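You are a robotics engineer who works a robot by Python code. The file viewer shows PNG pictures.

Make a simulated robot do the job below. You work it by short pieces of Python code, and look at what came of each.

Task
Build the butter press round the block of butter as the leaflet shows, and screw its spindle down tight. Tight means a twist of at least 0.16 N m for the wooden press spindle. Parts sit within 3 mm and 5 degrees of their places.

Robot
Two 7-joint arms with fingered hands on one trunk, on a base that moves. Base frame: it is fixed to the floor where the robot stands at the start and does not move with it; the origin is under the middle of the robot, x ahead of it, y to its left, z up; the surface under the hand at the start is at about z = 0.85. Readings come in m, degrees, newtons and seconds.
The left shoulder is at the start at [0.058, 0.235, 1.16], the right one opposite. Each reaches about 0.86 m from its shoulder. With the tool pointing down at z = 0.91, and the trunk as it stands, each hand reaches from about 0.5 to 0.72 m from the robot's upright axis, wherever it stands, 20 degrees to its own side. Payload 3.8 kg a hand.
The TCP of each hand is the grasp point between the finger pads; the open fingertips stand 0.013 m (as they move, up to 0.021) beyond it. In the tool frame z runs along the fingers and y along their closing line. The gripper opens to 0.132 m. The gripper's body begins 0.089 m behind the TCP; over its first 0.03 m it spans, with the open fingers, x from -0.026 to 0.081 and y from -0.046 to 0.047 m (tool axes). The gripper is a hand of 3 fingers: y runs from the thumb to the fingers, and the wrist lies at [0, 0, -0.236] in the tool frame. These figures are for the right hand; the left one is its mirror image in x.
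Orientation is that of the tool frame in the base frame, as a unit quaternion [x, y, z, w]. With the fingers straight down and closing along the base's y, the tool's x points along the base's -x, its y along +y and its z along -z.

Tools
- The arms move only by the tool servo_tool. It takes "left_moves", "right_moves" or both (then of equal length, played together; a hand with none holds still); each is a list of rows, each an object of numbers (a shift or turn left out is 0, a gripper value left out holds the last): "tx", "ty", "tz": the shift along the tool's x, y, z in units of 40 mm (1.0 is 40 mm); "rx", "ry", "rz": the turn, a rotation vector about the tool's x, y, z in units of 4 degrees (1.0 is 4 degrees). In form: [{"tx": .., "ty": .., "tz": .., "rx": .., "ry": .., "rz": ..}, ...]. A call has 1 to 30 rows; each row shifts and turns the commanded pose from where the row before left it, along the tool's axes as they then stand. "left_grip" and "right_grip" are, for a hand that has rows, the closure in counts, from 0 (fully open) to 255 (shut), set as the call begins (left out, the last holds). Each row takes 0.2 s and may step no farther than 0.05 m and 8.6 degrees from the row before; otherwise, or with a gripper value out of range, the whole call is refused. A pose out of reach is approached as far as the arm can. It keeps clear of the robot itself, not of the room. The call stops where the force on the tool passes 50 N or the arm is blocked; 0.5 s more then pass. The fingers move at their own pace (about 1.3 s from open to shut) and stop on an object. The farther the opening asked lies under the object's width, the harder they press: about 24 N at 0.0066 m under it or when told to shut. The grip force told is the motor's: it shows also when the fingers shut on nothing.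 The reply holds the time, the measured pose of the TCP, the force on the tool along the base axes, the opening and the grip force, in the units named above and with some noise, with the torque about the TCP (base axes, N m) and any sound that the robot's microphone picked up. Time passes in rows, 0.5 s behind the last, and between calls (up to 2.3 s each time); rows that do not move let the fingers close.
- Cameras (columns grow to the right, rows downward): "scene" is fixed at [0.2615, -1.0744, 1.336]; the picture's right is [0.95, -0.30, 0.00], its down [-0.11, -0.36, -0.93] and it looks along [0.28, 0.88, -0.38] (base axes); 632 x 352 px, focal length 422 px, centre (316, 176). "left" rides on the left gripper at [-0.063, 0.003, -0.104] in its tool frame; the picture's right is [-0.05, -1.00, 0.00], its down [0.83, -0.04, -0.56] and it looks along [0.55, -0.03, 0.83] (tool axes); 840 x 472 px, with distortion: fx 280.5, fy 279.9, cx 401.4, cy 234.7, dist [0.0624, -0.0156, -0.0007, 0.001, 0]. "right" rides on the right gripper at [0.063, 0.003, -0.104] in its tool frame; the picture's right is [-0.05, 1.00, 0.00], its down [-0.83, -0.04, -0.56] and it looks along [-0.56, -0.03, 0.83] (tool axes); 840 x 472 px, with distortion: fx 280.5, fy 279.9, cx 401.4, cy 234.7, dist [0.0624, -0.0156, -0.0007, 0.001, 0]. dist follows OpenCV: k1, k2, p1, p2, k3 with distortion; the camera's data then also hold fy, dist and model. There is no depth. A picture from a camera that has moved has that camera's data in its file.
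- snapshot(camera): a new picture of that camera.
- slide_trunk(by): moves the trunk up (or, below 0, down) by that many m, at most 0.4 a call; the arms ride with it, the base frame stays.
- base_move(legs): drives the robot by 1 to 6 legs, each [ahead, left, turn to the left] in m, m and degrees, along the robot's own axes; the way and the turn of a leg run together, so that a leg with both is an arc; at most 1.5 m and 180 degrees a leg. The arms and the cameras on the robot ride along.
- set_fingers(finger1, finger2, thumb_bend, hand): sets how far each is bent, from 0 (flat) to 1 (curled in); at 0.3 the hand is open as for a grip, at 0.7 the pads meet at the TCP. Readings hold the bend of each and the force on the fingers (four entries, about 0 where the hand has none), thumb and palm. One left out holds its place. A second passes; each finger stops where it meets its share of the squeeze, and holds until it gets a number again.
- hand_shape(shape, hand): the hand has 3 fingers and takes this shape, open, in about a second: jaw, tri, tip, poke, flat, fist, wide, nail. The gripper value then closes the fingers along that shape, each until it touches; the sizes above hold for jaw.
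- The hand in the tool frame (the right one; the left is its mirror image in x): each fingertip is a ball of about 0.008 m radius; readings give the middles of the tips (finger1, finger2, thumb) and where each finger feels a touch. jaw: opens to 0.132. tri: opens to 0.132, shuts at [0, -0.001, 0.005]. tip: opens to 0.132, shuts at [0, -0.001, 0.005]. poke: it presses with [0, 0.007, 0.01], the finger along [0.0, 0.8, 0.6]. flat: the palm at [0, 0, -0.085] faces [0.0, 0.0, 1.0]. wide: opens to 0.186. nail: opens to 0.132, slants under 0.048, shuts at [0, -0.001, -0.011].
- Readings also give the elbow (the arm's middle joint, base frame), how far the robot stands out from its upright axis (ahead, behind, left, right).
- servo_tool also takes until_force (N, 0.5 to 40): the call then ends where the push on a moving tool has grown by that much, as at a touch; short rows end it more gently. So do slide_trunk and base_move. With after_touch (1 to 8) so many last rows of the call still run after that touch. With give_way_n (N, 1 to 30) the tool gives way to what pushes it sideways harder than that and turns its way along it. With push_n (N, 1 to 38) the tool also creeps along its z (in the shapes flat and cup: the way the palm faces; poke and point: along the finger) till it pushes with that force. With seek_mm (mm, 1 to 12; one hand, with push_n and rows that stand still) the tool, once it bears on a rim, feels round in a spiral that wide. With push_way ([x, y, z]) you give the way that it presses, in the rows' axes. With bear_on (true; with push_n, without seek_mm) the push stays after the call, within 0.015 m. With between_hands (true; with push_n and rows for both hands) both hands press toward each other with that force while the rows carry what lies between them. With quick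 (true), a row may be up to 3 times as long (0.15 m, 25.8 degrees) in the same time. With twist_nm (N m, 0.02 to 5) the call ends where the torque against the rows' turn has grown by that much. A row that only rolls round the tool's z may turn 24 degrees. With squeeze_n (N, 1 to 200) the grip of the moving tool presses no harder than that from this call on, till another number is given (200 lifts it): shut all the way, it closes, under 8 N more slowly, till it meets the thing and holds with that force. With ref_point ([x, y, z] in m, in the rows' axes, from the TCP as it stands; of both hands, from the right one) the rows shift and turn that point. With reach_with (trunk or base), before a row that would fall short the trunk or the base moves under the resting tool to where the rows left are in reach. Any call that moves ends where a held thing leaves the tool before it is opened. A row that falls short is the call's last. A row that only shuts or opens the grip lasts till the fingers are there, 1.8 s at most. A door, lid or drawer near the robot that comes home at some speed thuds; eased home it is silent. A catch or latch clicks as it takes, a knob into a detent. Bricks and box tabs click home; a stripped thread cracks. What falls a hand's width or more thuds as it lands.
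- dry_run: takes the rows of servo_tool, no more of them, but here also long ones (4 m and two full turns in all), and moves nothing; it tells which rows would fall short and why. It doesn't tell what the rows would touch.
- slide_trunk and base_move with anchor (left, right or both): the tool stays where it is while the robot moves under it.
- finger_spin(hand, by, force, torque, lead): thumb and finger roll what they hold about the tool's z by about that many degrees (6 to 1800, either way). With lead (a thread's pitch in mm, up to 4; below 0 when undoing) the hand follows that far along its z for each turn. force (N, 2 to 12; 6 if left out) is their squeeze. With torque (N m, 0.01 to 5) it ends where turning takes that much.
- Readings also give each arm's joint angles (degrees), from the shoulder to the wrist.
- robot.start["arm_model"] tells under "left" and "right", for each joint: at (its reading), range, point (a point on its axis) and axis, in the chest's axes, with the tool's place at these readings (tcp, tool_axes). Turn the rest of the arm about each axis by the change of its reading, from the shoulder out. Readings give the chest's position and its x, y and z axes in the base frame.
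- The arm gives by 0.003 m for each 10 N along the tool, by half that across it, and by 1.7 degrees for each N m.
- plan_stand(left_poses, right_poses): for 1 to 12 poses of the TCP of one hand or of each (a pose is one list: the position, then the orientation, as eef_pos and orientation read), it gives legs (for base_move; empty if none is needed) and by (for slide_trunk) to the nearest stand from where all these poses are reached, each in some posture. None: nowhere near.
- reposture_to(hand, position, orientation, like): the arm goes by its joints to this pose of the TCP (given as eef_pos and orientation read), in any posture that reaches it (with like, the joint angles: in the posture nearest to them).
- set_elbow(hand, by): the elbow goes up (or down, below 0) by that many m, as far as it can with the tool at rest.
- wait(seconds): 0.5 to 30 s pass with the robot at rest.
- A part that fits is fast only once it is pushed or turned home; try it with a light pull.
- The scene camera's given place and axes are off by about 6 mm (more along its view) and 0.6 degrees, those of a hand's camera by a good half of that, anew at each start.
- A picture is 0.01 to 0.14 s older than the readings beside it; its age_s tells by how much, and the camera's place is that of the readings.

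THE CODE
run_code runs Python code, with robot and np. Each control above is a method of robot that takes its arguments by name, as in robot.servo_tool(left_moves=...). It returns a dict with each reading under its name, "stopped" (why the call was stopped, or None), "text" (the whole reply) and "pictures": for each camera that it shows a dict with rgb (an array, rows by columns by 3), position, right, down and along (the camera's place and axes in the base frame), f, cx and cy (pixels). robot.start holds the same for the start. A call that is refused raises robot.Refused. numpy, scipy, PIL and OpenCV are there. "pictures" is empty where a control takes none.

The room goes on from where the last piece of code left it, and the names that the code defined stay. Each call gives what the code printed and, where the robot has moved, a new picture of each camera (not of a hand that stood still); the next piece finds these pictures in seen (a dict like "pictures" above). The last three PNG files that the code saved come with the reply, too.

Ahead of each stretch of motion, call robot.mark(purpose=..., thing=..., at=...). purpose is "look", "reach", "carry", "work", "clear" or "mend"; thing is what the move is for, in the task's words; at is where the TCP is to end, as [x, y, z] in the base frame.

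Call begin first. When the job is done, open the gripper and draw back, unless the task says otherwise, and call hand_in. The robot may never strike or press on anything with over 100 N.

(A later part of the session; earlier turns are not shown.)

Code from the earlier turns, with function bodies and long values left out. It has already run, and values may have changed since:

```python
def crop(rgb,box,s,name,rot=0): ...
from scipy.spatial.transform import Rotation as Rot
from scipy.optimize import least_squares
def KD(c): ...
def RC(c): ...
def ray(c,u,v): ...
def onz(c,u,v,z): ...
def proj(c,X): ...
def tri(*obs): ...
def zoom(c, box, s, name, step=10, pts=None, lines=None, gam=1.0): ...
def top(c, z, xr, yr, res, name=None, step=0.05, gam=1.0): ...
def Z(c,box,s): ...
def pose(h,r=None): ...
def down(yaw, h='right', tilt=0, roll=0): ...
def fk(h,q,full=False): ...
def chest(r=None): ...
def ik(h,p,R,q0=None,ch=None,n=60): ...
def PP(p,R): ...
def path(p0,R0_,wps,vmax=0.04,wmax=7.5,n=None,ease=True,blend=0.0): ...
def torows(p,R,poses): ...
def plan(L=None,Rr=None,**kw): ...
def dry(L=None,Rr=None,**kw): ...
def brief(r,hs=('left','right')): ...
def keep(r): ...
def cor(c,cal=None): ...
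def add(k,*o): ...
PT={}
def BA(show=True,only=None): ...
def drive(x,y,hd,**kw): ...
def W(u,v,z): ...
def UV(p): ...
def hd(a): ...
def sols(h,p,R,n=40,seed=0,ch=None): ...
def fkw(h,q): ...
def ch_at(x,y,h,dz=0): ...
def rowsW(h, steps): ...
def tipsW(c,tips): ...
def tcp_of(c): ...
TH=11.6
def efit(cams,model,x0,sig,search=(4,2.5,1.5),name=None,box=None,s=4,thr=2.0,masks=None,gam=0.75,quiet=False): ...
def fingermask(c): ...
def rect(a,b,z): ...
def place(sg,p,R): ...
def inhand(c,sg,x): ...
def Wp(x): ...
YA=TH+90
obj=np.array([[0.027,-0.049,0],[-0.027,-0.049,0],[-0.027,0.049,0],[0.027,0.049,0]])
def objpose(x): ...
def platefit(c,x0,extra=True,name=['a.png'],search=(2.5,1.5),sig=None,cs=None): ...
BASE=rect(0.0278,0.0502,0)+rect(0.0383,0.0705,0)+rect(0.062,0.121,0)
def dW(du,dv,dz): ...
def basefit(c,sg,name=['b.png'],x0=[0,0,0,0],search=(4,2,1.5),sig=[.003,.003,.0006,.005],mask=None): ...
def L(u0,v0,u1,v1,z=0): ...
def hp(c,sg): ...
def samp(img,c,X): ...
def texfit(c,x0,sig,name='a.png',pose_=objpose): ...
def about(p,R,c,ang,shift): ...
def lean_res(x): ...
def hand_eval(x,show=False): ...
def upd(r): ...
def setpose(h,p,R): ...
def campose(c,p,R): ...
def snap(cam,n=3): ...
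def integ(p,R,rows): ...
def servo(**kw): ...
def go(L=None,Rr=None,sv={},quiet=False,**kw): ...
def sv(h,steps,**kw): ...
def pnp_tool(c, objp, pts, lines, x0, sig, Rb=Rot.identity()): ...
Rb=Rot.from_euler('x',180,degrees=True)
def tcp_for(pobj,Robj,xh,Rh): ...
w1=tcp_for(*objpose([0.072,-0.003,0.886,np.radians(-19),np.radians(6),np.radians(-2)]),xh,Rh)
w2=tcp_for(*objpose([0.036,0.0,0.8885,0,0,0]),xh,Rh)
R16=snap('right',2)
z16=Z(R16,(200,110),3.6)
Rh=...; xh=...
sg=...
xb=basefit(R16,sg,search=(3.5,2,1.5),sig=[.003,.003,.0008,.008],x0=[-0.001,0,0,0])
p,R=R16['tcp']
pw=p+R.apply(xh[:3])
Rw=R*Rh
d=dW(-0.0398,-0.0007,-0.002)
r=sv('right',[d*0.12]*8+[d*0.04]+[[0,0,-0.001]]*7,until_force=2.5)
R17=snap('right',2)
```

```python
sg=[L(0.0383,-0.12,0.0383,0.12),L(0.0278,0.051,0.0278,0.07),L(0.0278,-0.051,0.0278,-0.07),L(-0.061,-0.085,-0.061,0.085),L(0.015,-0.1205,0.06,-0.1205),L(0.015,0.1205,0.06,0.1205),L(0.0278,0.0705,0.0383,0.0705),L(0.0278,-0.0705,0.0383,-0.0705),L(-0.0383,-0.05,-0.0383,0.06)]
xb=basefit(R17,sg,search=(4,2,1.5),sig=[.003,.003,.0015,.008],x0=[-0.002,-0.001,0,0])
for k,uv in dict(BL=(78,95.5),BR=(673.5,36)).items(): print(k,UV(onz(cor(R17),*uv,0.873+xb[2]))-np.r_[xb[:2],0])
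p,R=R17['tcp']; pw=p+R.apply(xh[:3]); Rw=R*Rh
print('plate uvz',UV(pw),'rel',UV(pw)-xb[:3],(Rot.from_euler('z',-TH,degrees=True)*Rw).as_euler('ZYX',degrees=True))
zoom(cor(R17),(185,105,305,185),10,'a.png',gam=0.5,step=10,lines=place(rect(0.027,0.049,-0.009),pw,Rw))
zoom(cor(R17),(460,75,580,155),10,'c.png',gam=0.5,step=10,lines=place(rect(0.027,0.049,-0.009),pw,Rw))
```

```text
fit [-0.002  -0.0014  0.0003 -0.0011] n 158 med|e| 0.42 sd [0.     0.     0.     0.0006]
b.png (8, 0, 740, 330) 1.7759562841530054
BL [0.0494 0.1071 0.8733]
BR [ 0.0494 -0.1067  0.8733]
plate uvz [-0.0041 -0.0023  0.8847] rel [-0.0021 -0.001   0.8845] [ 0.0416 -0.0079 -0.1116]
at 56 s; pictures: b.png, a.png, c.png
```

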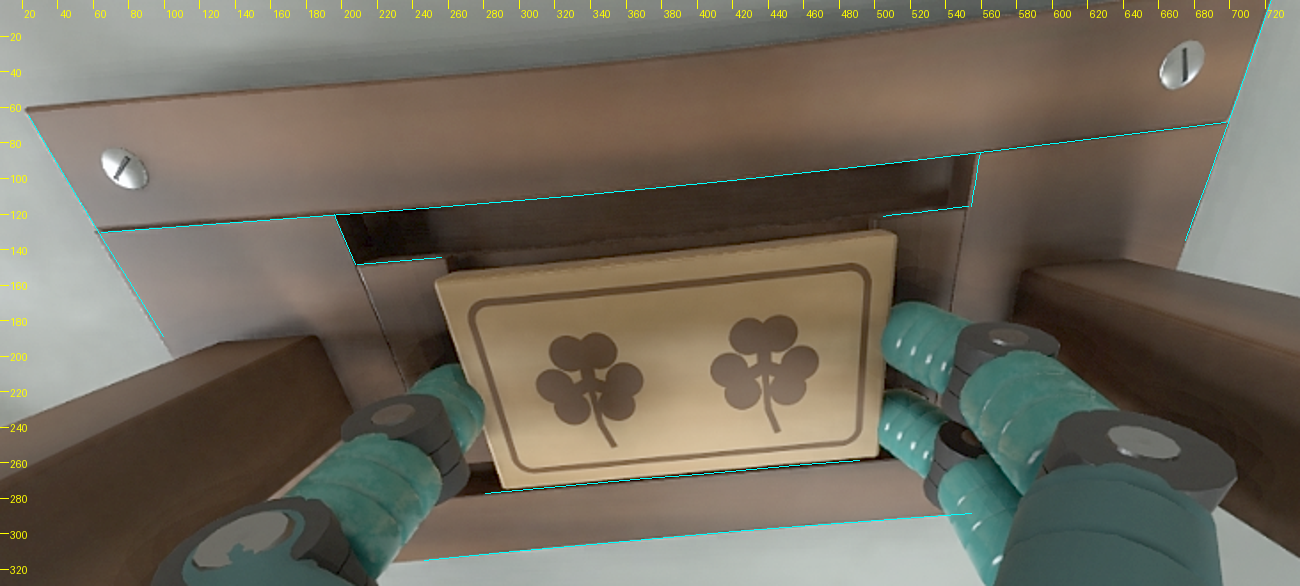

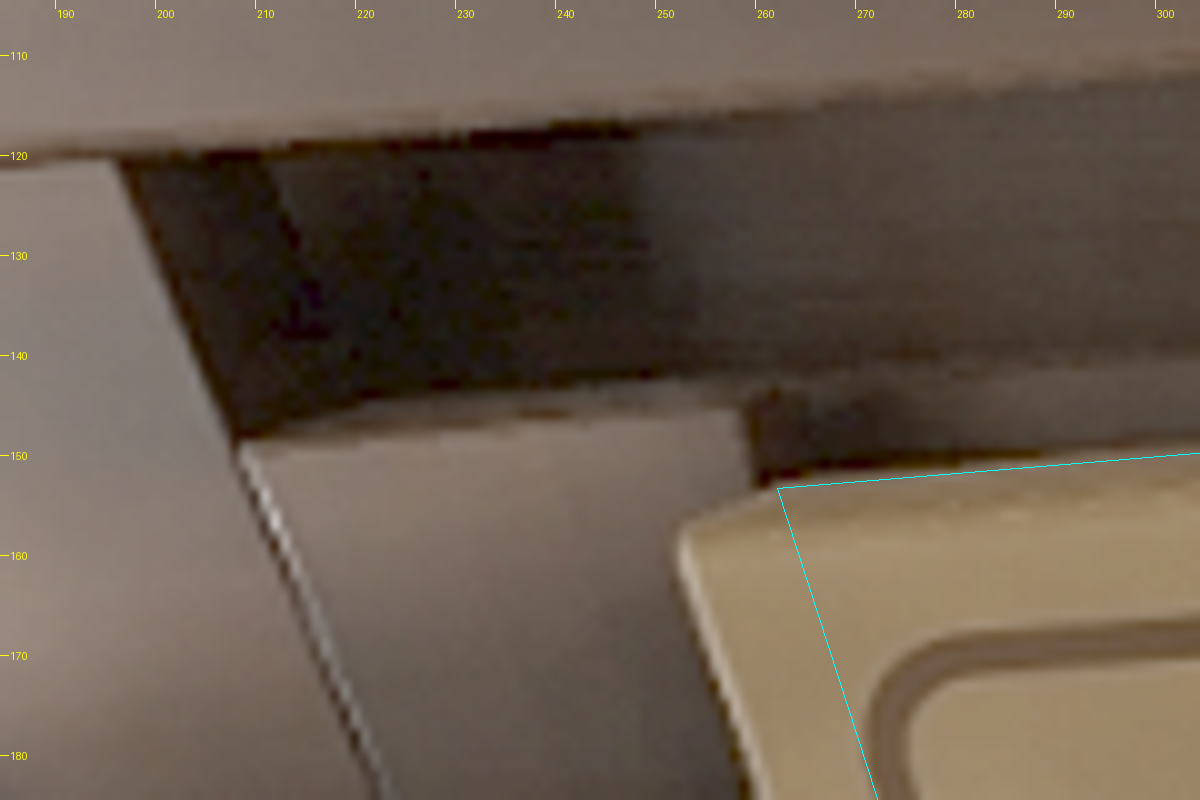

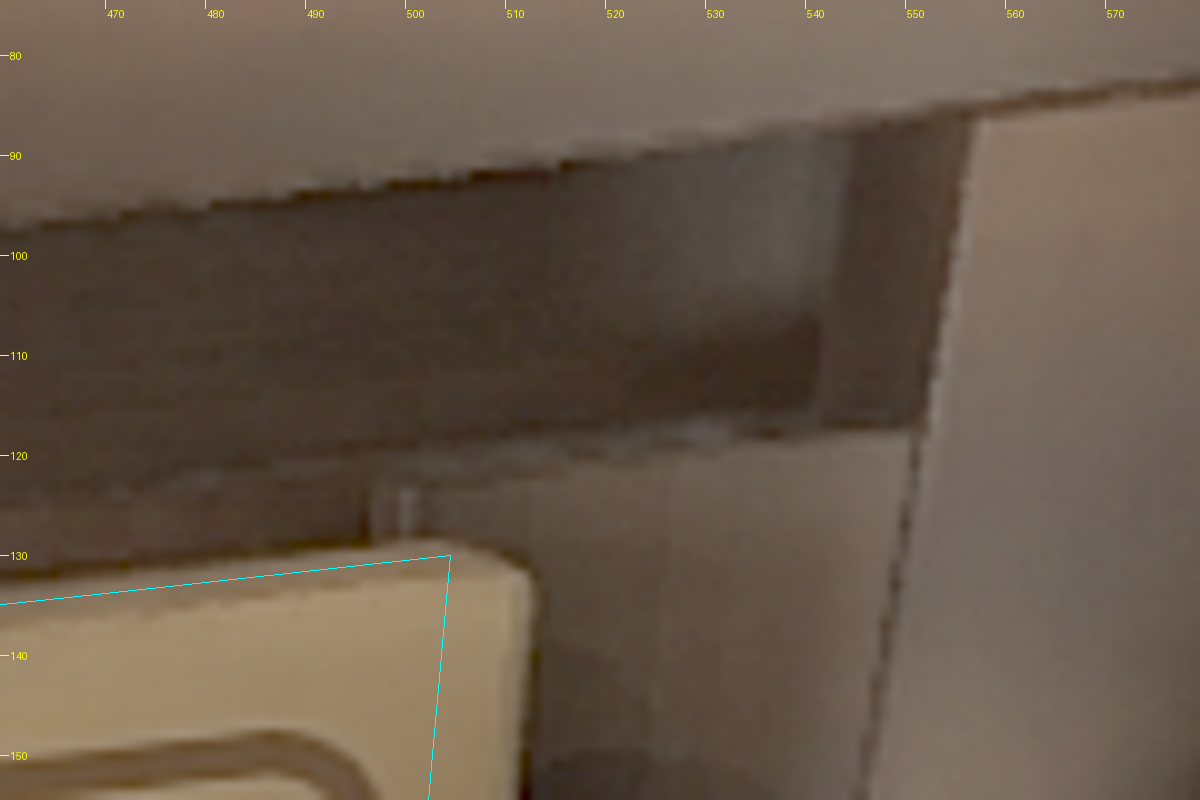

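```python
def relplate(c,x0):
    xb=efit([c],lambda x:place(sg,*Wp(x)),x0,[.003,.003,.0015,.008],search=(4,2,1.5),masks=[fingermask(c)],name=['b.png'],gam=0.6)
    p,R=c['tcp']; pw=p+R.apply(xh[:3]); print('rel',UV(pw)-xb[:3]); return xb
print([UV(onz(cor(R17),*uv,0.872+xb[2]))-np.r_[xb[:2],0] for uv in[(258.5,145),(501,122.7)]])
r=sv('right',[dW(0.001,0.0005,0.0004),dW(0.001,0.0005,0),[0,0,0]])
R18=snap('right',2); xb=relplate(R18,xb)
```

```text
[array([0.0277, 0.05  , 0.8723]), array([ 0.0273, -0.0496,  0.8723])]
t 56.4 stopped: None | base [0.0882, -0.3126, 12.0] trunk [-0.445, 0.037]
  right [0.4528, -0.3044, 0.8864] yaw/tilt/roll [-170.4   -6.2    1.9] F [0.0, -0.4, 0.5] M [0.07, 0.01, 0.03] open 0.0897 grip 12.6 q [94.2, 45.9, -75.1, 126.7, -101.3, 90.4, 13.3]
  > right joints allow a turn about the tool's z of: [160.0, -180.0]
   UV [-0.0059 -0.0036  0.8873] tips [[0.0117, 0.0518, 0.0049], [-0.0123, 0.0525, 0.0049], [0.0004, -0.058, 0.0041]] ff [6.5, 5.8, 0.0, 0.1, 12.8, 0.0]
  snap right UV [-0.0057 -0.0037  0.8868] xyz [ 0.4525 -0.3044  0.8868] ytr [-170.34   -6.17    1.91] cam-read [-0.5 -0.   0.3] cmd-read [-0.5 -0.1  0.9]
fit [-0.0018 -0.0008 -0.0001 -0.0006] n 178 med|e| 0.49 sd [0.     0.     0.     0.0005]
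b.png (13, 0, 739, 332) 1.790633608815427
rel [ 0.0001 -0.0005  0.8844]
at 56 s; pictures: scene, b.png
```

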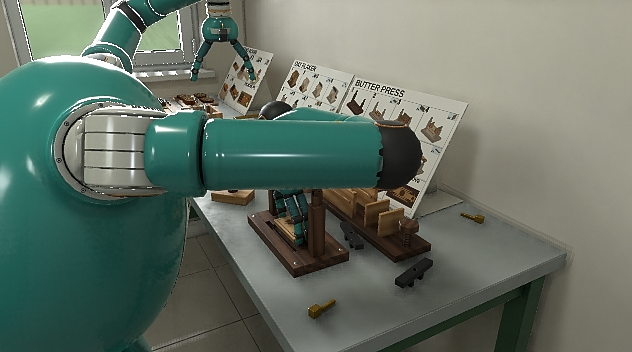

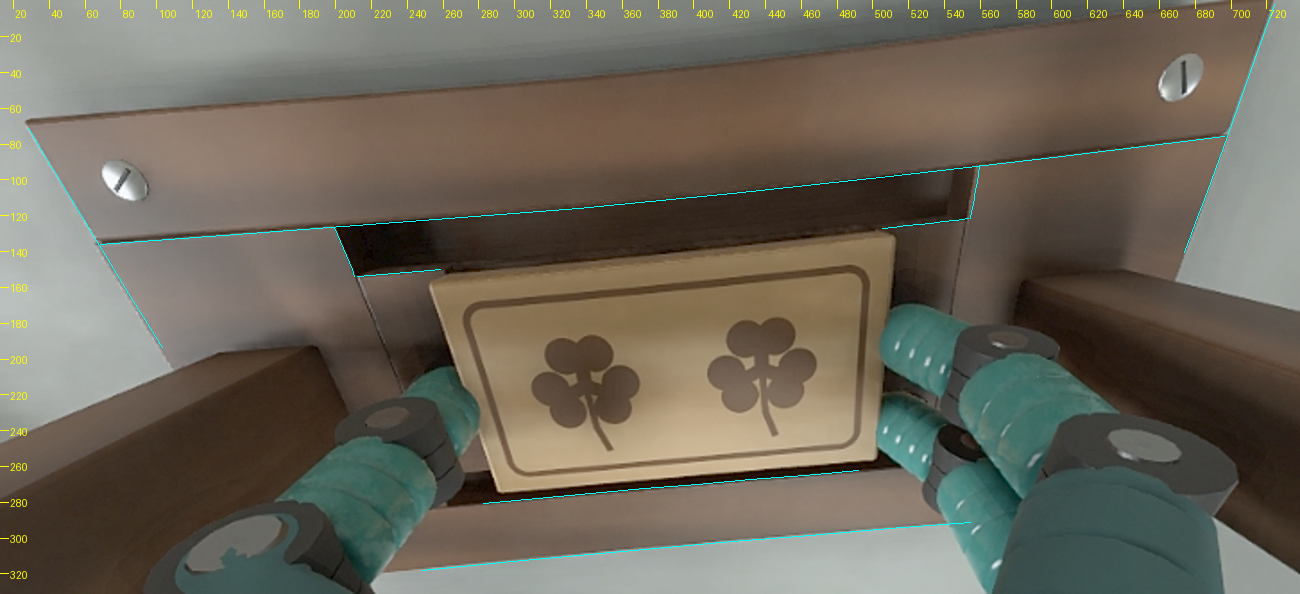

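```python
r=sv('right',[dW(-0.0001,0.0008,-0.0003)])
robot.mark(purpose='clear',thing='print plate',at=W(0,0,0.93).tolist())
r=sv('right',[[0,0,0]],grip=48)
R19=snap('right',2)
zoom(cor(R19),(180,70,600,320),3.4,'a.png',gam=0.55,step=20)
```

```text
t 57.1 stopped: None | base [0.0882, -0.3126, 12.0] trunk [-0.445, 0.037]
  right [0.4517, -0.3027, 0.8865] yaw/tilt/roll [-170.5   -6.3    1.9] F [0.8, -0.2, 0.4] M [0.03, -0.03, -0.01] open 0.0897 grip 11.5 q [94.2, 45.6, -75.2, 126.6, -101.3, 90.5, 13.4]
  > right joints allow a turn about the tool's z of: [160.0, -180.0]
   UV [-0.0061 -0.0025  0.8868] tips [[0.0117, 0.0518, 0.0049], [-0.0123, 0.0525, 0.0049], [0.0004, -0.058, 0.0041]] ff [6.5, 5.8, 0.0, 0.0, 12.8, 0.1]
t 58.4 stopped: None | base [0.0882, -0.3126, 12.0] trunk [-0.445, 0.037]
  right [0.4516, -0.3027, 0.8865] yaw/tilt/roll [-170.4   -6.4    1.9] F [0.3, -0.7, -0.4] M [-0.04, 0.0, -0.04] open 0.1047 grip 0.0 q [94.3, 45.6, -75.2, 126.6, -101.3, 90.5, 13.5]
  > right joints allow a turn about the tool's z of: [160.0, -180.0]
   UV [-0.0061 -0.0023  0.8867] tips [[0.0121, 0.0602, 0.0044], [-0.0119, 0.0606, 0.0042], [0.0003, -0.063, 0.0041]] ff [0.0, 0.1, 0.0, 0.1, 0.0, 0.0]
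  snap right UV [-0.0063 -0.0021  0.8868] xyz [ 0.4516 -0.303   0.8868] ytr [-170.35   -6.29    1.94] cam-read [-0.3 -0.8  1. ] cmd-read [ 0.2 -0.5  0.2]
at 58 s; pictures: scene, right, a.png
```

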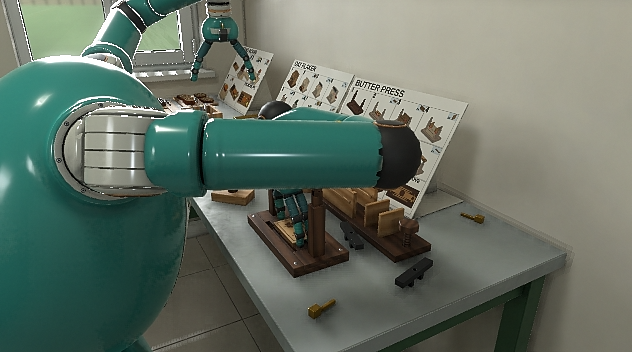

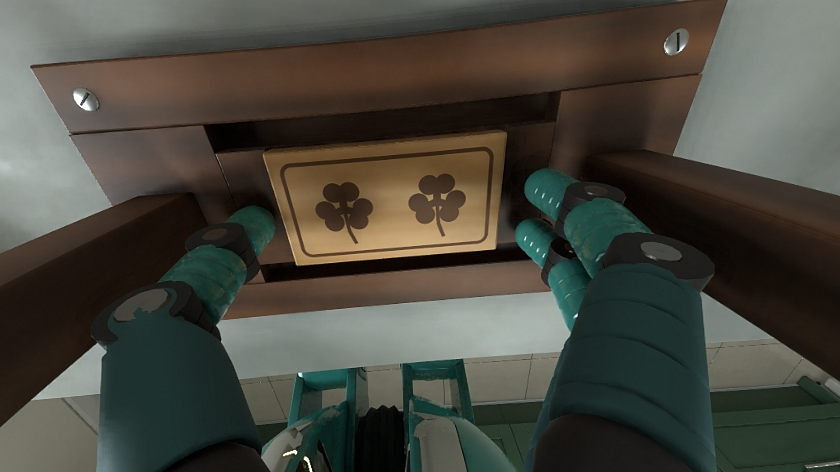

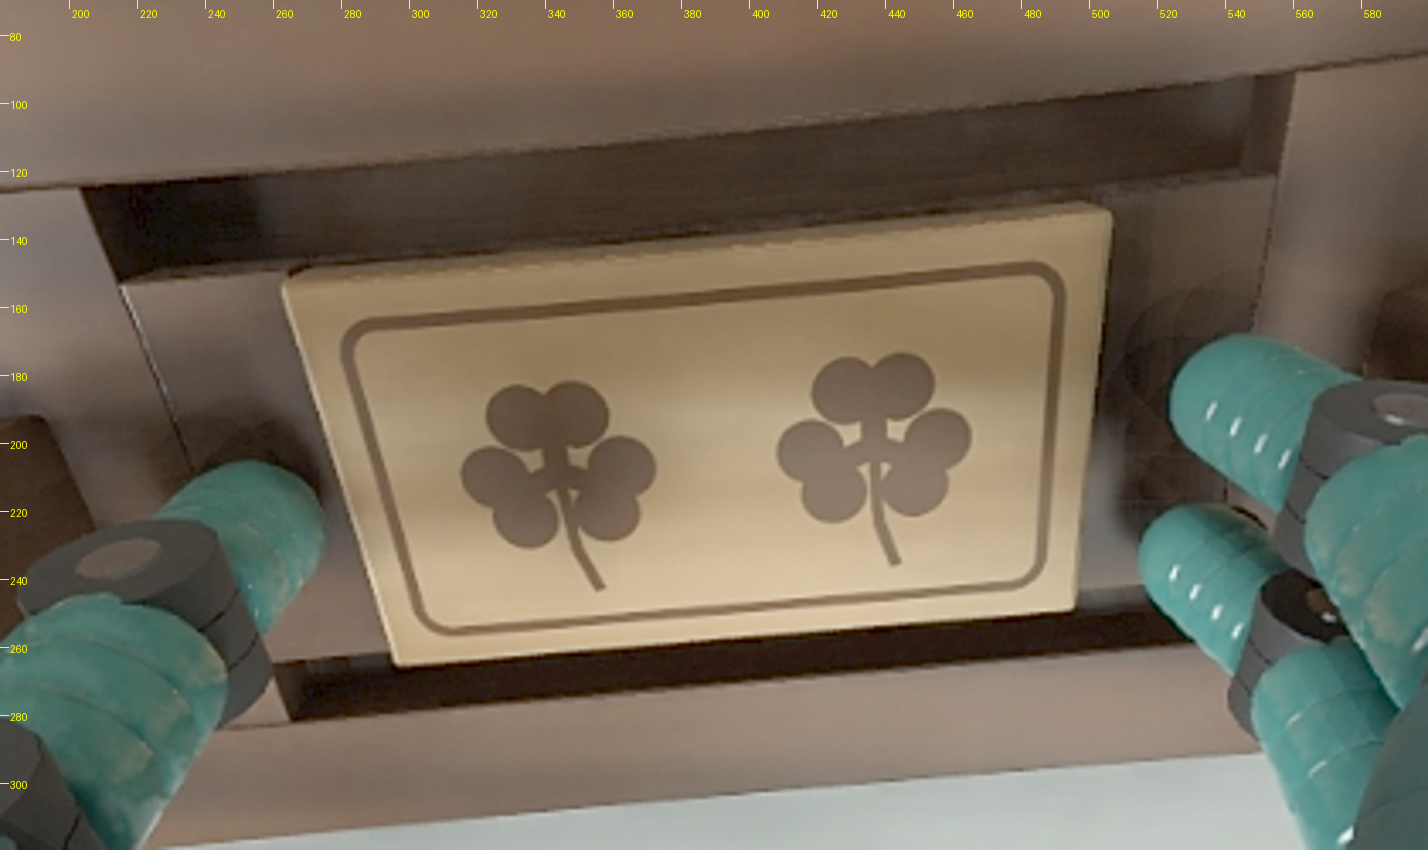

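```python
z19=Z(R19,(180,70),3.4)
x19,R19h=pnp_tool(R19,obj,[(obj[3],z19(281,285)),(obj[2],z19(395,666)),(obj[1],z19(1074,608)),(obj[0],z19(1114,212))],[],np.array([0.003,-0.003,0.009,0.03,-0.11,-0.03]),[.004]*3+[.06]*3,Rb)
xb=efit([R19],lambda x:place(sg,*Wp(x)),xb,[.003,.003,.0015,.008],search=(4,2,1.5),masks=[fingermask(R19)])
p,R=R19['tcp']; print('rel',UV(p+R.apply(x19[:3]))-xb[:3],(Rot.from_euler('z',-TH,degrees=True)*R*R19h).as_euler('ZYX',degrees=True))
c=cor(R19)
# groove depth from its end walls
for top_,bot in[((1296,72),(1256,74)),((82,187),(135,185))]:
    P=onz(c,*z19(*top_)[1:],0.872+xb[2]); o,d=ray(c,*z19(*bot)[1:]); n=hd(TH+90); t=((P-o)@n)/(d@n); print('groove floor',UV(o+d*t)-xb[:3])
for k in('l1_Rft','l1_Rbt','l1_Lft','l1_Rfb','l2_Rft','l2_Rbt','l2_Lft','l2_Rfb','e1_front','e1_back','e2_front','e2_back','rk_FRt','rk_BRt','postRtop','holeR','shL_FR','shL_BR','leaf_BR','pin_head','pin_tip'): print(k,UV(PT[k]))
```

```text
in tool [ 0.0027 -0.0023  0.0105] [ 2.6816 -6.1268 -1.3919] res [-0.3 -0.4  0.6  0.2  0.1  0.1 -0.2  0.2]
fit [-0.002  -0.0006 -0.0001 -0.001 ] n 185 med|e| 0.48 sd [0.     0.     0.     0.0005]
rel [-0.0004  0.0003  0.8767] [-0.6245 -0.1514  0.6739]
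groove floor [ 0.0381 -0.0696  0.8629]
groove floor [0.0377 0.0699 0.8615]
l1_Rft [ 0.1509 -0.0003  0.9293]
l1_Rbt [0.1599 0.0001 0.9295]
l1_Lft [0.1508 0.1391 0.9291]
l1_Rfb [0.1501 0.     0.8655]
l2_Rft [0.2111 0.0001 0.9292]
l2_Rbt [ 0.2204 -0.0002  0.9288]
l2_Lft [0.2107 0.1385 0.9291]
l2_Rfb [ 0.2106 -0.0004  0.8654]
e1_front [ 0.1541 -0.0451  0.9194]
e1_back [ 0.217  -0.0453  0.9194]
e2_front [ 0.1538 -0.0951  0.9194]
e2_back [ 0.2169 -0.095   0.9194]
rk_FRt [ 0.1373 -0.1719  0.8651]
rk_BRt [ 0.2327 -0.1711  0.8652]
postRtop [ 0.0005 -0.0972  1.025 ]
holeR [-0.0072 -0.097   1.0045]
shL_FR [-0.0123  0.0853  0.9803]
shL_BR [0.0121 0.087  0.9801]
leaf_BR [ 0.2836 -0.0528  0.8553]
pin_head [ 0.42   -0.1341  0.8597]
pin_tip [ 0.4089 -0.0879  0.8548]
at 58 s; pictures: none, as the robot has not moved
```

```python
r=sv('right',[[0,0,0.008],[0,0,0.017]])
robot.mark(purpose='reach',thing='first long side',at=W(0.1554,0.0445,0.921).tolist())
r=go(Rr=[(W(0.02,0.003,0.965),down(175)),(W(0.11,0.035,0.985),down(120)),(W(0.1554,0.0445,0.957),down(YA))],blend=1,vmax=0.03,sv=dict(right_grip=195))
R20=snap('right')
zoom(cor(R20),(200,0,600,400),2.8,'a.png',gam=0.8,step=20,pts=list(PT.values()))
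```

```text
t 59.2 stopped: None | base [0.0882, -0.3126, 12.0] trunk [-0.445, 0.037]
  right [0.451, -0.302, 0.9126] yaw/tilt/roll [-170.4   -6.4    1.9] F [0.1, -0.8, -0.7] M [-0.01, -0.03, -0.01] open 0.1047 grip 0.1 q [96.5, 46.2, -72.7, 127.0, -97.6, 92.1, 13.6]
  > right joints allow a turn about the tool's z of: [160.0, -180.0]
   UV [-0.0063 -0.0019  0.912 ] tips [[0.0121, 0.0602, 0.0044], [-0.0119, 0.0606, 0.0042], [0.0003, -0.063, 0.0041]] ff [0.0, 0.0, 0.1, 0.0, 0.0, 0.1]
t 62.5 stopped: None | base [0.0882, -0.3127, 12.0] trunk [-0.445, 0.037]
  right [0.6034, -0.2231, 0.9552] yaw/tilt/roll [101.6  -0.5  -0.1] F [-0.3, 1.0, -0.1] M [-0.04, -0.04, -0.02] open 0.0298 grip 0.0 q [104.2, 34.6, -71.0, 79.8, -88.4, 93.2, 67.6]
  > right joints allow a turn about the tool's z of: [100.0, -240.0]
  snap right UV [0.1574 0.0452 0.956 ] xyz [ 0.6025 -0.2238  0.956 ] ytr [101.61  -0.46  -0.17] cam-read [-0.9 -0.8  1.6] cmd-read [-1.9 -1.2  1.3]
at 62 s; pictures: scene, right, a.png
```

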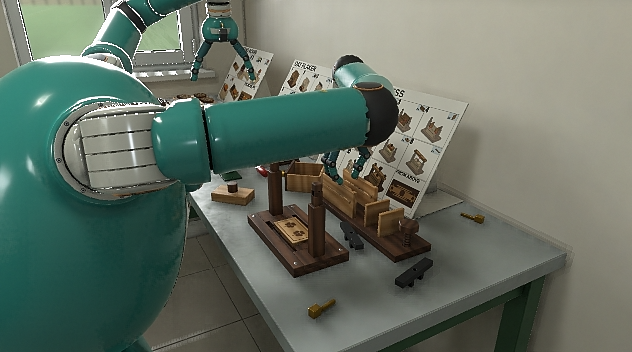

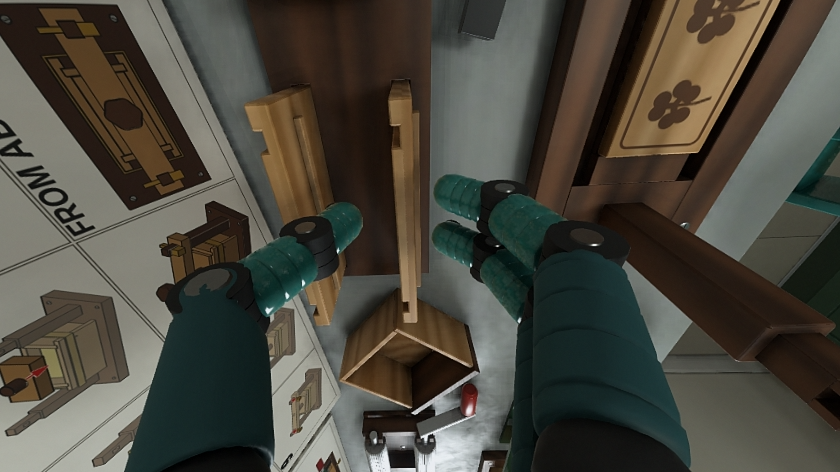

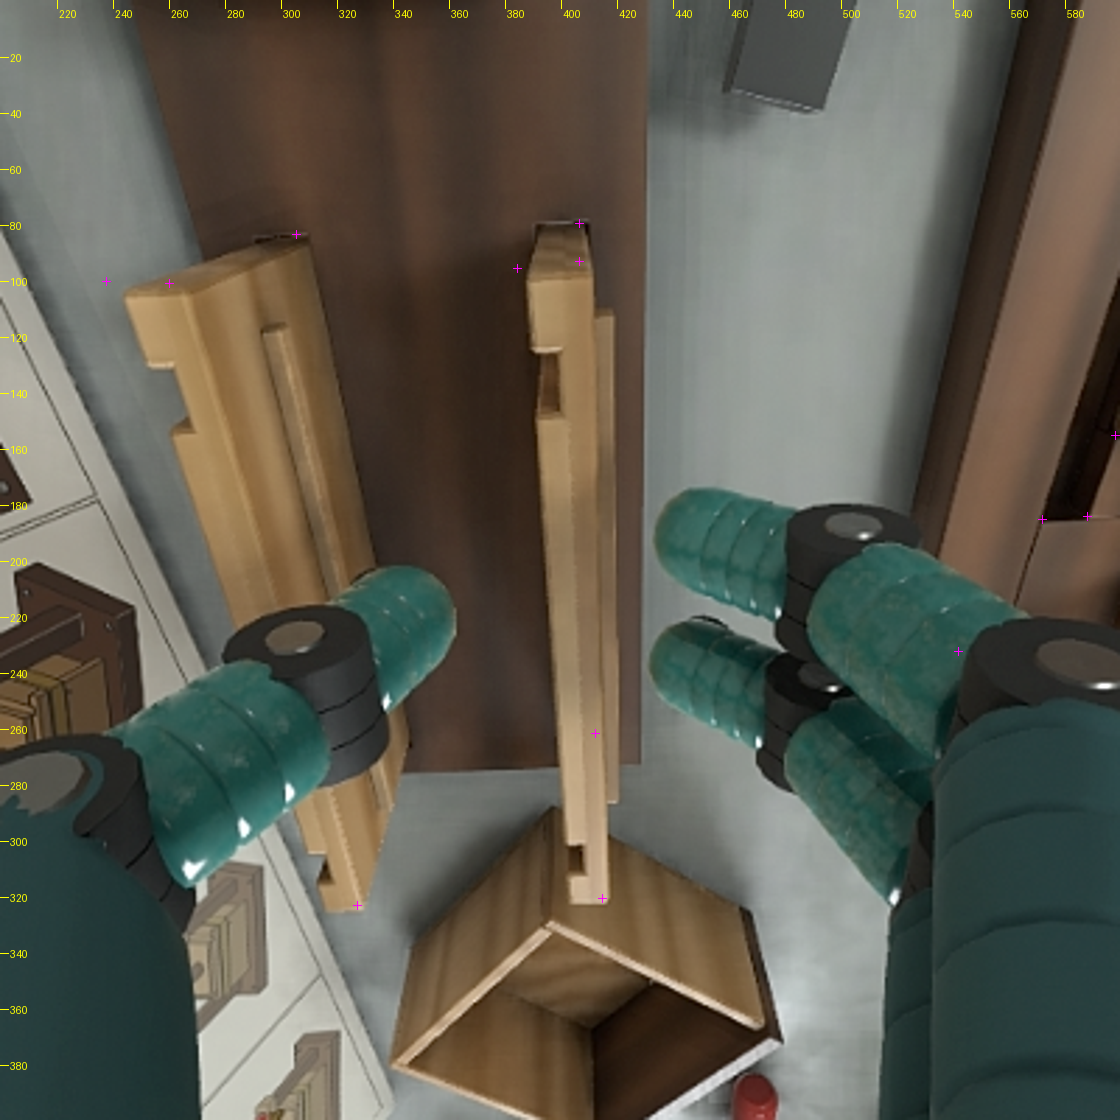

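```python
zoom(cor(R20),(370,65,440,160),11,'a.png',gam=0.8,step=10)
zoom(cor(R20),(380,270,440,335),11,'b.png',gam=0.8,step=10)
z20=Z(R20,(200,0),2.8)
for k,xy in dict(nB=(527,278),nF=(593,276),fB=(570,905),fF=(608,903),d1a=(532,349),d1b=(562,349),d1c=(538,415),d2a=(567,843),d2c=(568,877),l2nB=(123,292),l2nF=(189,290),l2fB=(327,911),l2fF=(365,909),l2d=(146,366),l2d2=(172,431)).items(): print(k,UV(onz(cor(R20),*z20(*xy)[1:],0.929)))
for k,xy in dict(sB=(535,222),sF=(589,221),bB=(541,229),bF=(585,228)).items(): print(k,UV(onz(cor(R20),*z20(*xy)[1:],0.865)))
```

```text
nB [0.1587 0.0015 0.929 ]
nF [0.149  0.0017 0.929 ]
fB [0.1587 0.1413 0.929 ]
fF [0.1494 0.141  0.929 ]
d1a [0.1587 0.0113 0.929 ]
d1b [0.154  0.0115 0.929 ]
d1c [0.1584 0.0213 0.929 ]
d2a [0.1584 0.1199 0.929 ]
d2c [0.1587 0.1313 0.929 ]
l2nB [0.2184 0.0011 0.929 ]
l2nF [0.2087 0.0011 0.929 ]
l2fB [0.2185 0.1403 0.929 ]
l2fF [0.2091 0.1401 0.929 ]
l2d [0.2188 0.0115 0.929 ]
l2d2 [0.2182 0.0215 0.929 ]
sB [ 0.1596 -0.0006  0.865 ]
sF [ 0.1481 -0.0002  0.865 ]
bB [0.1584 0.0007 0.865 ]
bF [0.149 0.001 0.865]
at 62 s; pictures: a.png, b.png
```

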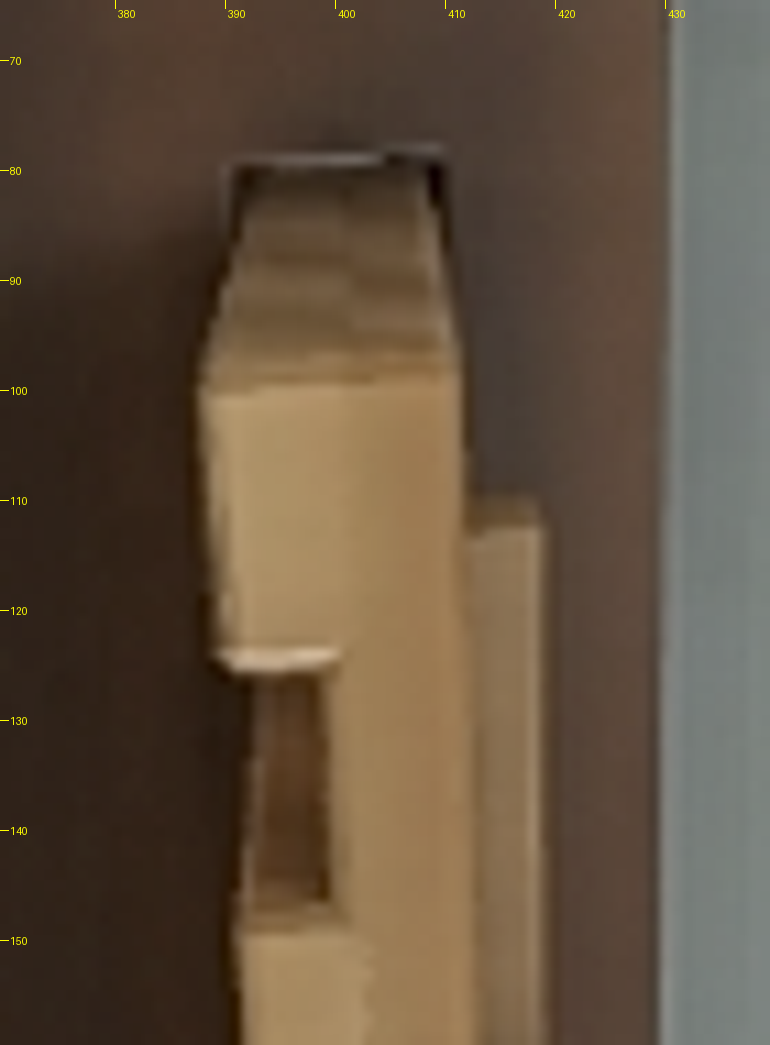

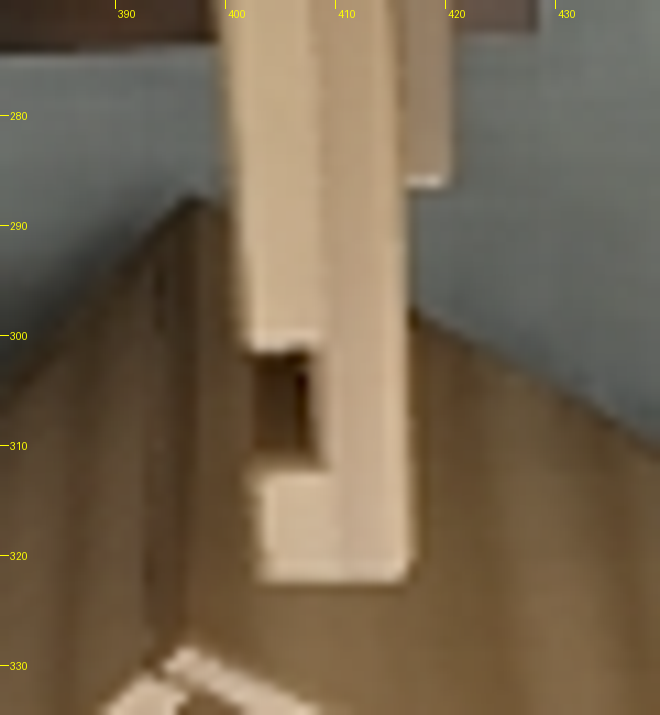

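```python
def rel(h,du=0,dv=0,dz=0,R=None):
    p,R_=pose(h); return (p+dW(du,dv,dz),R if R is not None else R_)
r=go(Rr=[rel('right',-0.0032,0,-0.012,down(YA)),rel('right',-0.0034,0,-0.034,down(YA))],vmax=0.012,sv=dict(right_grip=215))
r=sv('right',[[0,0,0]],grip=255,squeeze_n=16)
R21=snap('right')
zoom(cor(R21),(330,50,490,380),3.4,'a.png',gam=0.8,step=20)
```

```text
t 63.9 stopped: None | base [0.0882, -0.3126, 12.0] trunk [-0.445, 0.037]
  right [0.5973, -0.2263, 0.9223] yaw/tilt/roll [101.6  -0.   -0.2] F [0.4, -0.7, 0.2] M [0.01, -0.02, -0.02] open 0.0204 grip 0.1 q [101.0, 34.7, -72.3, 82.0, -90.7, 90.1, 68.7]
  > right joints allow a turn about the tool's z of: [100.0, -240.0]
t 65.0 stopped: None | base [0.0882, -0.3126, 12.0] trunk [-0.445, 0.037]
  right [0.5973, -0.2264, 0.9221] yaw/tilt/roll [101.6  -0.    0. ] F [0.5, 0.2, -0.3] M [0.0, 0.02, 0.0] open 0.0048 grip 15.9 q [101.0, 34.7, -72.3, 82.0, -90.7, 90.1, 68.8]
  > right joints allow a turn about the tool's z of: [100.0, -240.0]
   UV [0.1523 0.0443 0.9223] tips [[0.0123, 0.0109, 0.0058], [-0.0117, 0.0117, 0.0058], [0.0001, -0.0118, 0.0037]] ff [5.7, 5.0, 0.0, 0.0, 10.7, 0.1]
  snap right UV [0.152  0.0443 0.9221] xyz [ 0.5974 -0.2258  0.9221] ytr [101.59  -0.01  -0.09] cam-read [-0.4  1.7 -0.6] cmd-read [0.4 0.7 0.2]
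at 65 s; pictures: scene, right, a.png
```

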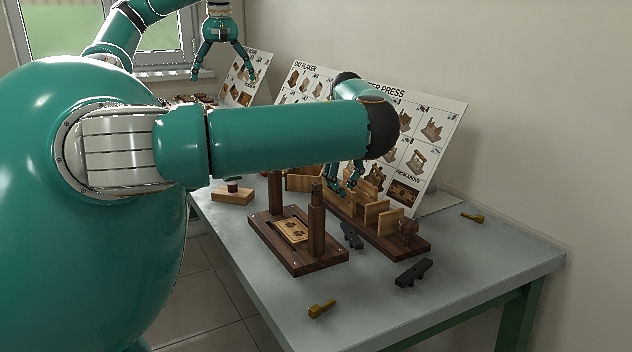

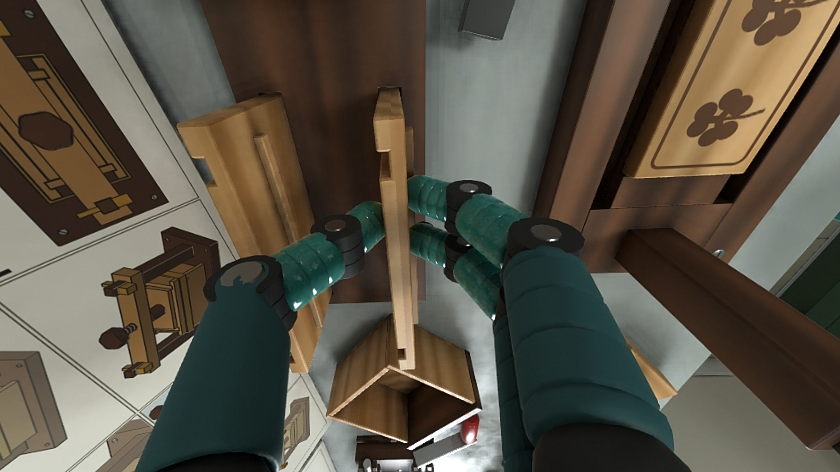

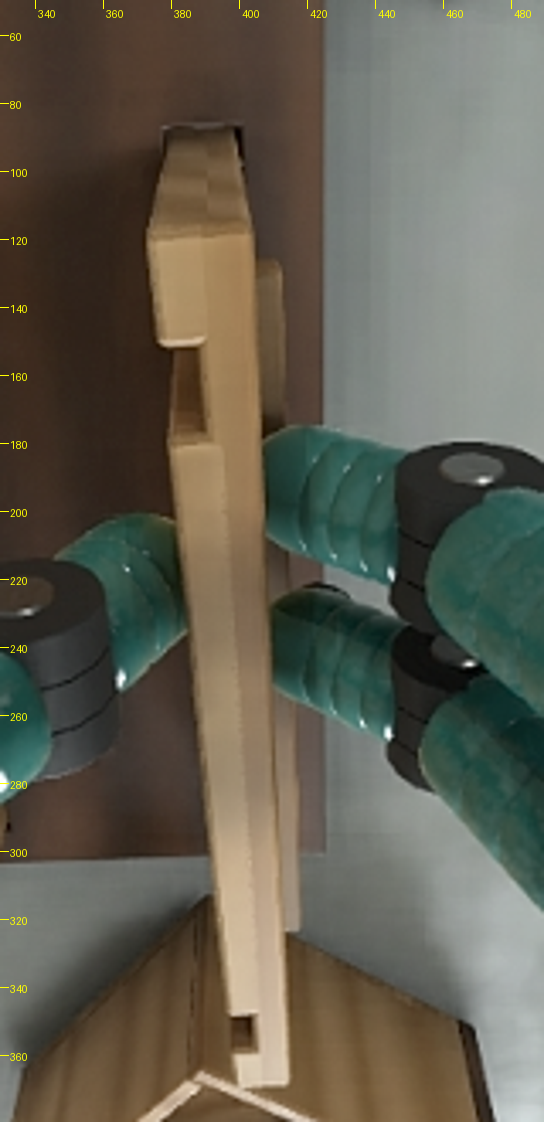

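```python
robot.mark(purpose='carry',thing='first long side',at=W(-0.033,-0.026,0.929).tolist())
p,R=pose('right'); u0,v0,z0=UV(p)
r=go(Rr=[(W(u0,v0,z0+0.018),R),(W(u0-0.012,v0,z0+0.04),R),(W(0.10,0.015,0.964),R),(W(0.04,-0.026,0.964),R),(W(-0.015,-0.0265,0.962),R),(W(-0.033,-0.0265,0.951),R)],vmax=0.02,blend=1)
R22=snap('right');S22=snap('scene')
zoom(cor(R22),(320,40,480,390),3.2,'a.png',gam=0.65,step=20)
zoom(cor(R22),(350,60,440,160),10,'b.png',gam=0.6,step=10)
zoom(cor(S22),(240,150,340,275),8,'c.png',gam=0.7,step=10)
```

```text
t 68.3 stopped: None | base [0.0882, -0.3126, 12.0] trunk [-0.445, 0.037]
  right [0.4314, -0.3319, 0.9509] yaw/tilt/roll [101.4   0.2  -0. ] F [1.2, 0.1, -0.8] M [0.0, 0.0, -0.03] open 0.0048 grip 15.9 q [98.5, 54.3, -67.8, 131.0, -84.8, 90.7, 98.5]
  > right joints allow a turn about the tool's z of: [70.0, -270.0]
  snap right UV [-0.0323 -0.0266  0.9508] xyz [ 0.4311 -0.3322  0.9508] ytr [101.56   0.16  -0.03] cam-read [-0.  -1.1 -0.5] cmd-read [-0.7 -0.3  0.1]
at 68 s; pictures: scene, right, a.png, b.png, c.png
```

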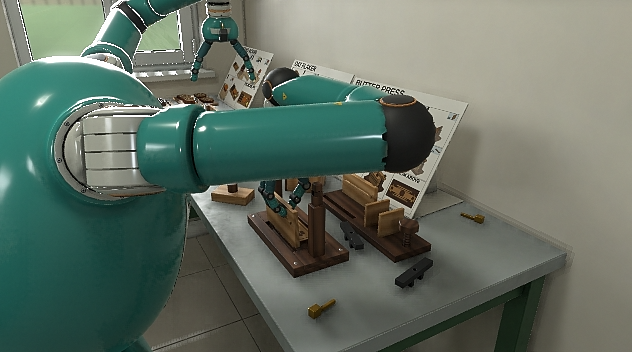

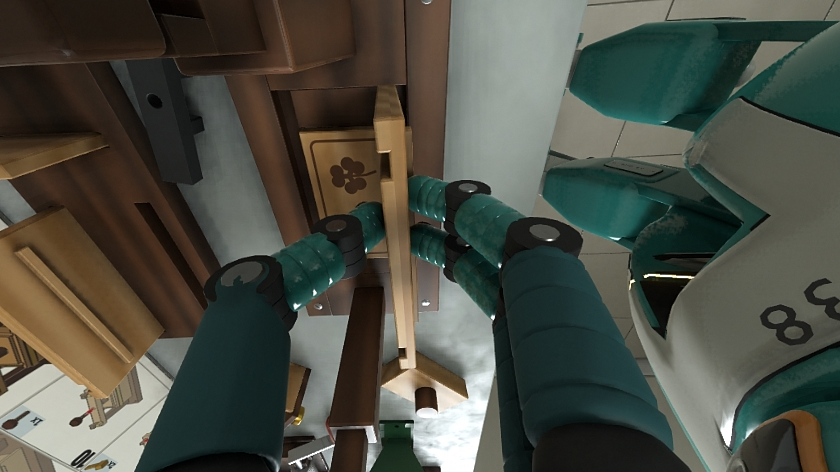

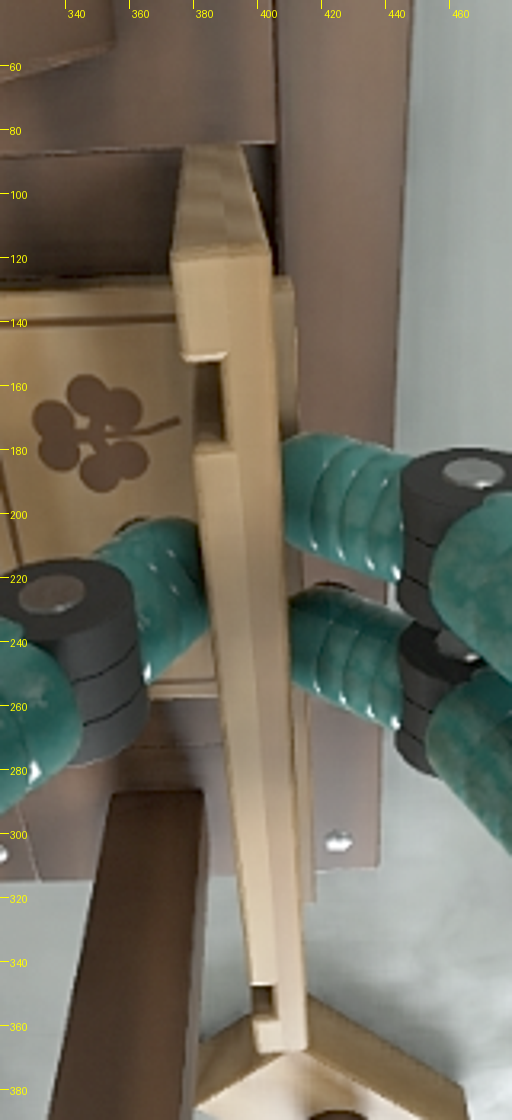

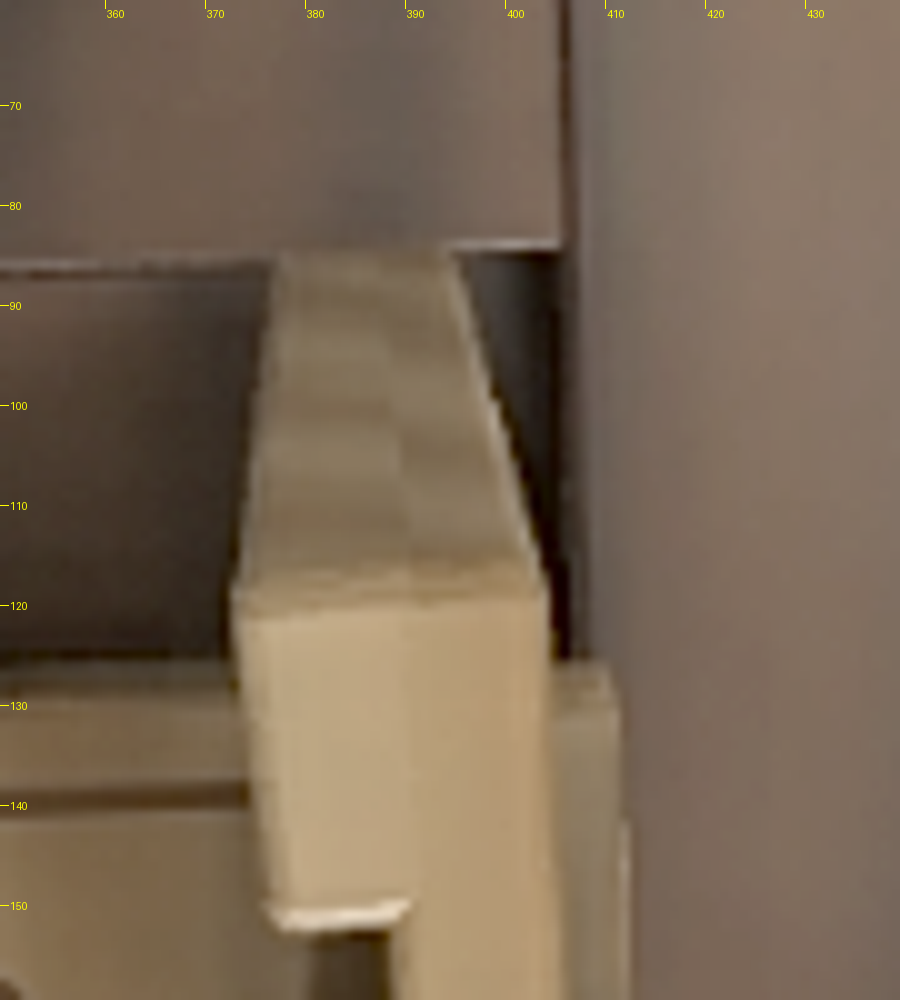

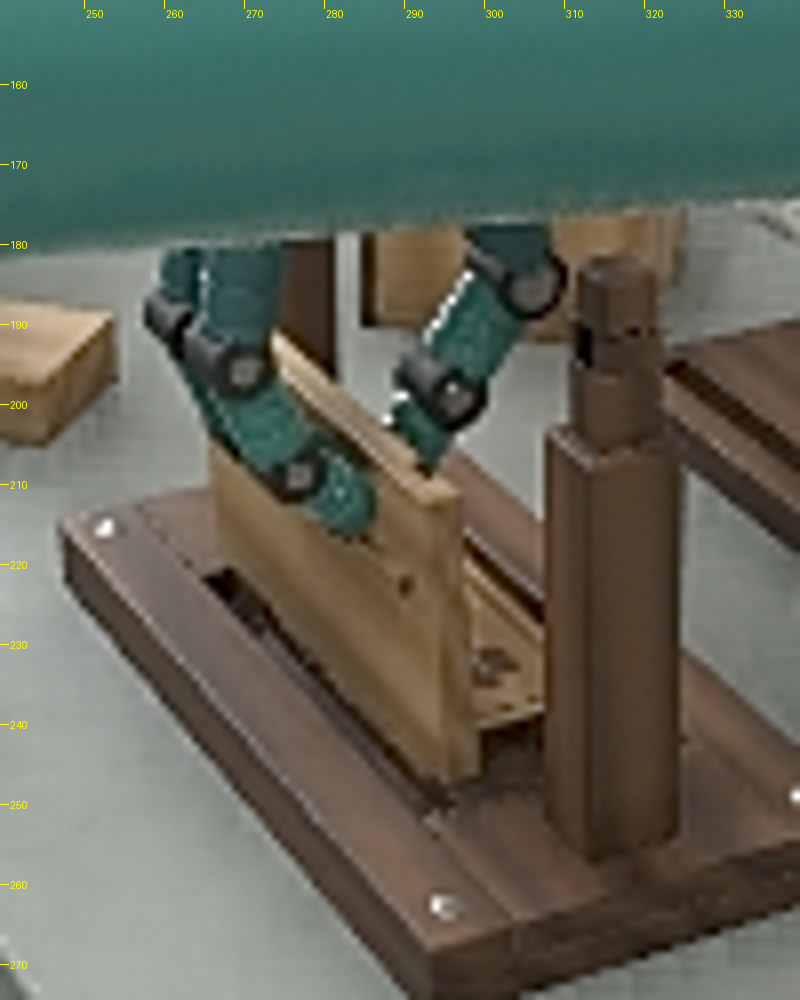

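```python
LB,TB,HB=0.0697,0.0047,0.074
za=Z(R22,(320,40),3.2); zb_=Z(R22,(350,60),10); zs=Z(S22,(240,150),8)
def boardfit(c,o_hand,o_scene=[],cs=None,x0=[-0.026,0,-0.007,0,0,0,0.074],LB=LB,TB=TB,sH=0.0005):
    c=cor(c); p,R=c['tcp']; x0=np.array(x0,float)
    def P(x,k): return p+R.apply(x[:3]+Rot.from_rotvec(x[3:6]).apply([k[0]*LB,k[1]*TB,k[2]*x[6]]))
    def res(x):
        e=[(proj(c,P(x,k))-uv[-2:])/0.4 for k,uv in o_hand]+[(proj(cor(cs),P(x,k)+x[7:10])-uv[-2:])/0.5 for k,uv in o_scene]
        return np.r_[np.concatenate(e),(x[:7]-x0)/[.003,.003,.0015,.1,.03,.05,sH],x[7:]/0.001]
    so=least_squares(res,np.r_[x0,0,0,0],x_scale=[.001]*3+[.02]*3+[.001]*4); x=so.x
    print('board in tool',x[:3],np.degrees(x[3:6]),'H',x[6],'scene off',x[7:],'res',np.round(so.fun[:-10]*0.4,1))
    return x
oh=[((1,-1,0),zb_(231,594)),((1,1,0),zb_(550,585)),((1,-1,1),zb_(277,252)),((1,1,1),zb_(451,248)),((-1,-1,0),za(256,1053)),((-1,1,0),za(308,1050))]
os_=[((1,1,0),zs(430,491)),((1,-1,0),zs(463,483)),((1,1,1),zs(447,783)),((1,-1,1),zs(479,773)),((-1,1,1),zs(216,518))]
xB=boardfit(R22,oh,os_,S22,sH=0.004)
sgF=[L(-0.0383,-0.1,-0.0383,-0.072),L(-0.061,-0.105,-0.061,-0.01),L(-0.061,0.085,-0.061,0.12),L(-0.0205,-0.0705,0.036,-0.0705),L(0.0383,-0.07,0.0383,0.01),L(0.061,-0.07,0.061,0.03),L(-0.06,0.1205,-0.042,0.1205),L(0.016,0.1205,0.055,0.1205)]
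xb=basefit(R22,sgF,search=(4,2,1.5),sig=[.003,.003,.001,.008],x0=[0,0,0,0])
def report(c,xB,xb,LB=LB,TB=TB):
    p,R=c['tcp']; Rb_=R*Rot.from_rotvec(xB[3:6]); o=p+R.apply(xB[:3]); pb,Rbase=Wp(xb)
    for k in[(1,0,0),(-1,0,0),(1,0,1),(-1,0,1)]: print(k,Rbase.inv().apply(o+Rb_.apply([k[0]*LB,k[1]*TB,k[2]*xB[6]])-pb))
    return o,Rb_
report(R22,xB,xb)
```

```text
board in tool [-0.0265  0.0008 -0.0076] [ 3.0014  1.0012 -0.3396] H 0.07724523170358812 scene off [ 0.0019 -0.0002  0.0016] res [ 0.7  0.5 -0.8 -0.8 -0.1  0.5  0.2 -0.3  0.1  0.4 -0.2 -0.  -0.6  0.4 -0.4  0.2 -0.2 -1.   0.  -1.2  0.5  2.6]
fit [-0.0008  0.0007  0.0007 -0.0018] n 157 med|e| 0.19 sd [0.0001 0.0001 0.0001 0.0008]
b.png (214, 0, 465, 331) 3.0211480362537766
(1, 0, 0) [-0.0317 -0.0705  0.0869]
(-1, 0, 0) [-0.0326  0.0688  0.0848]
(1, 0, 1) [-0.0276 -0.0717  0.0098]
(-1, 0, 1) [-0.0285  0.0677  0.0077]
at 68 s; pictures: b.png
```

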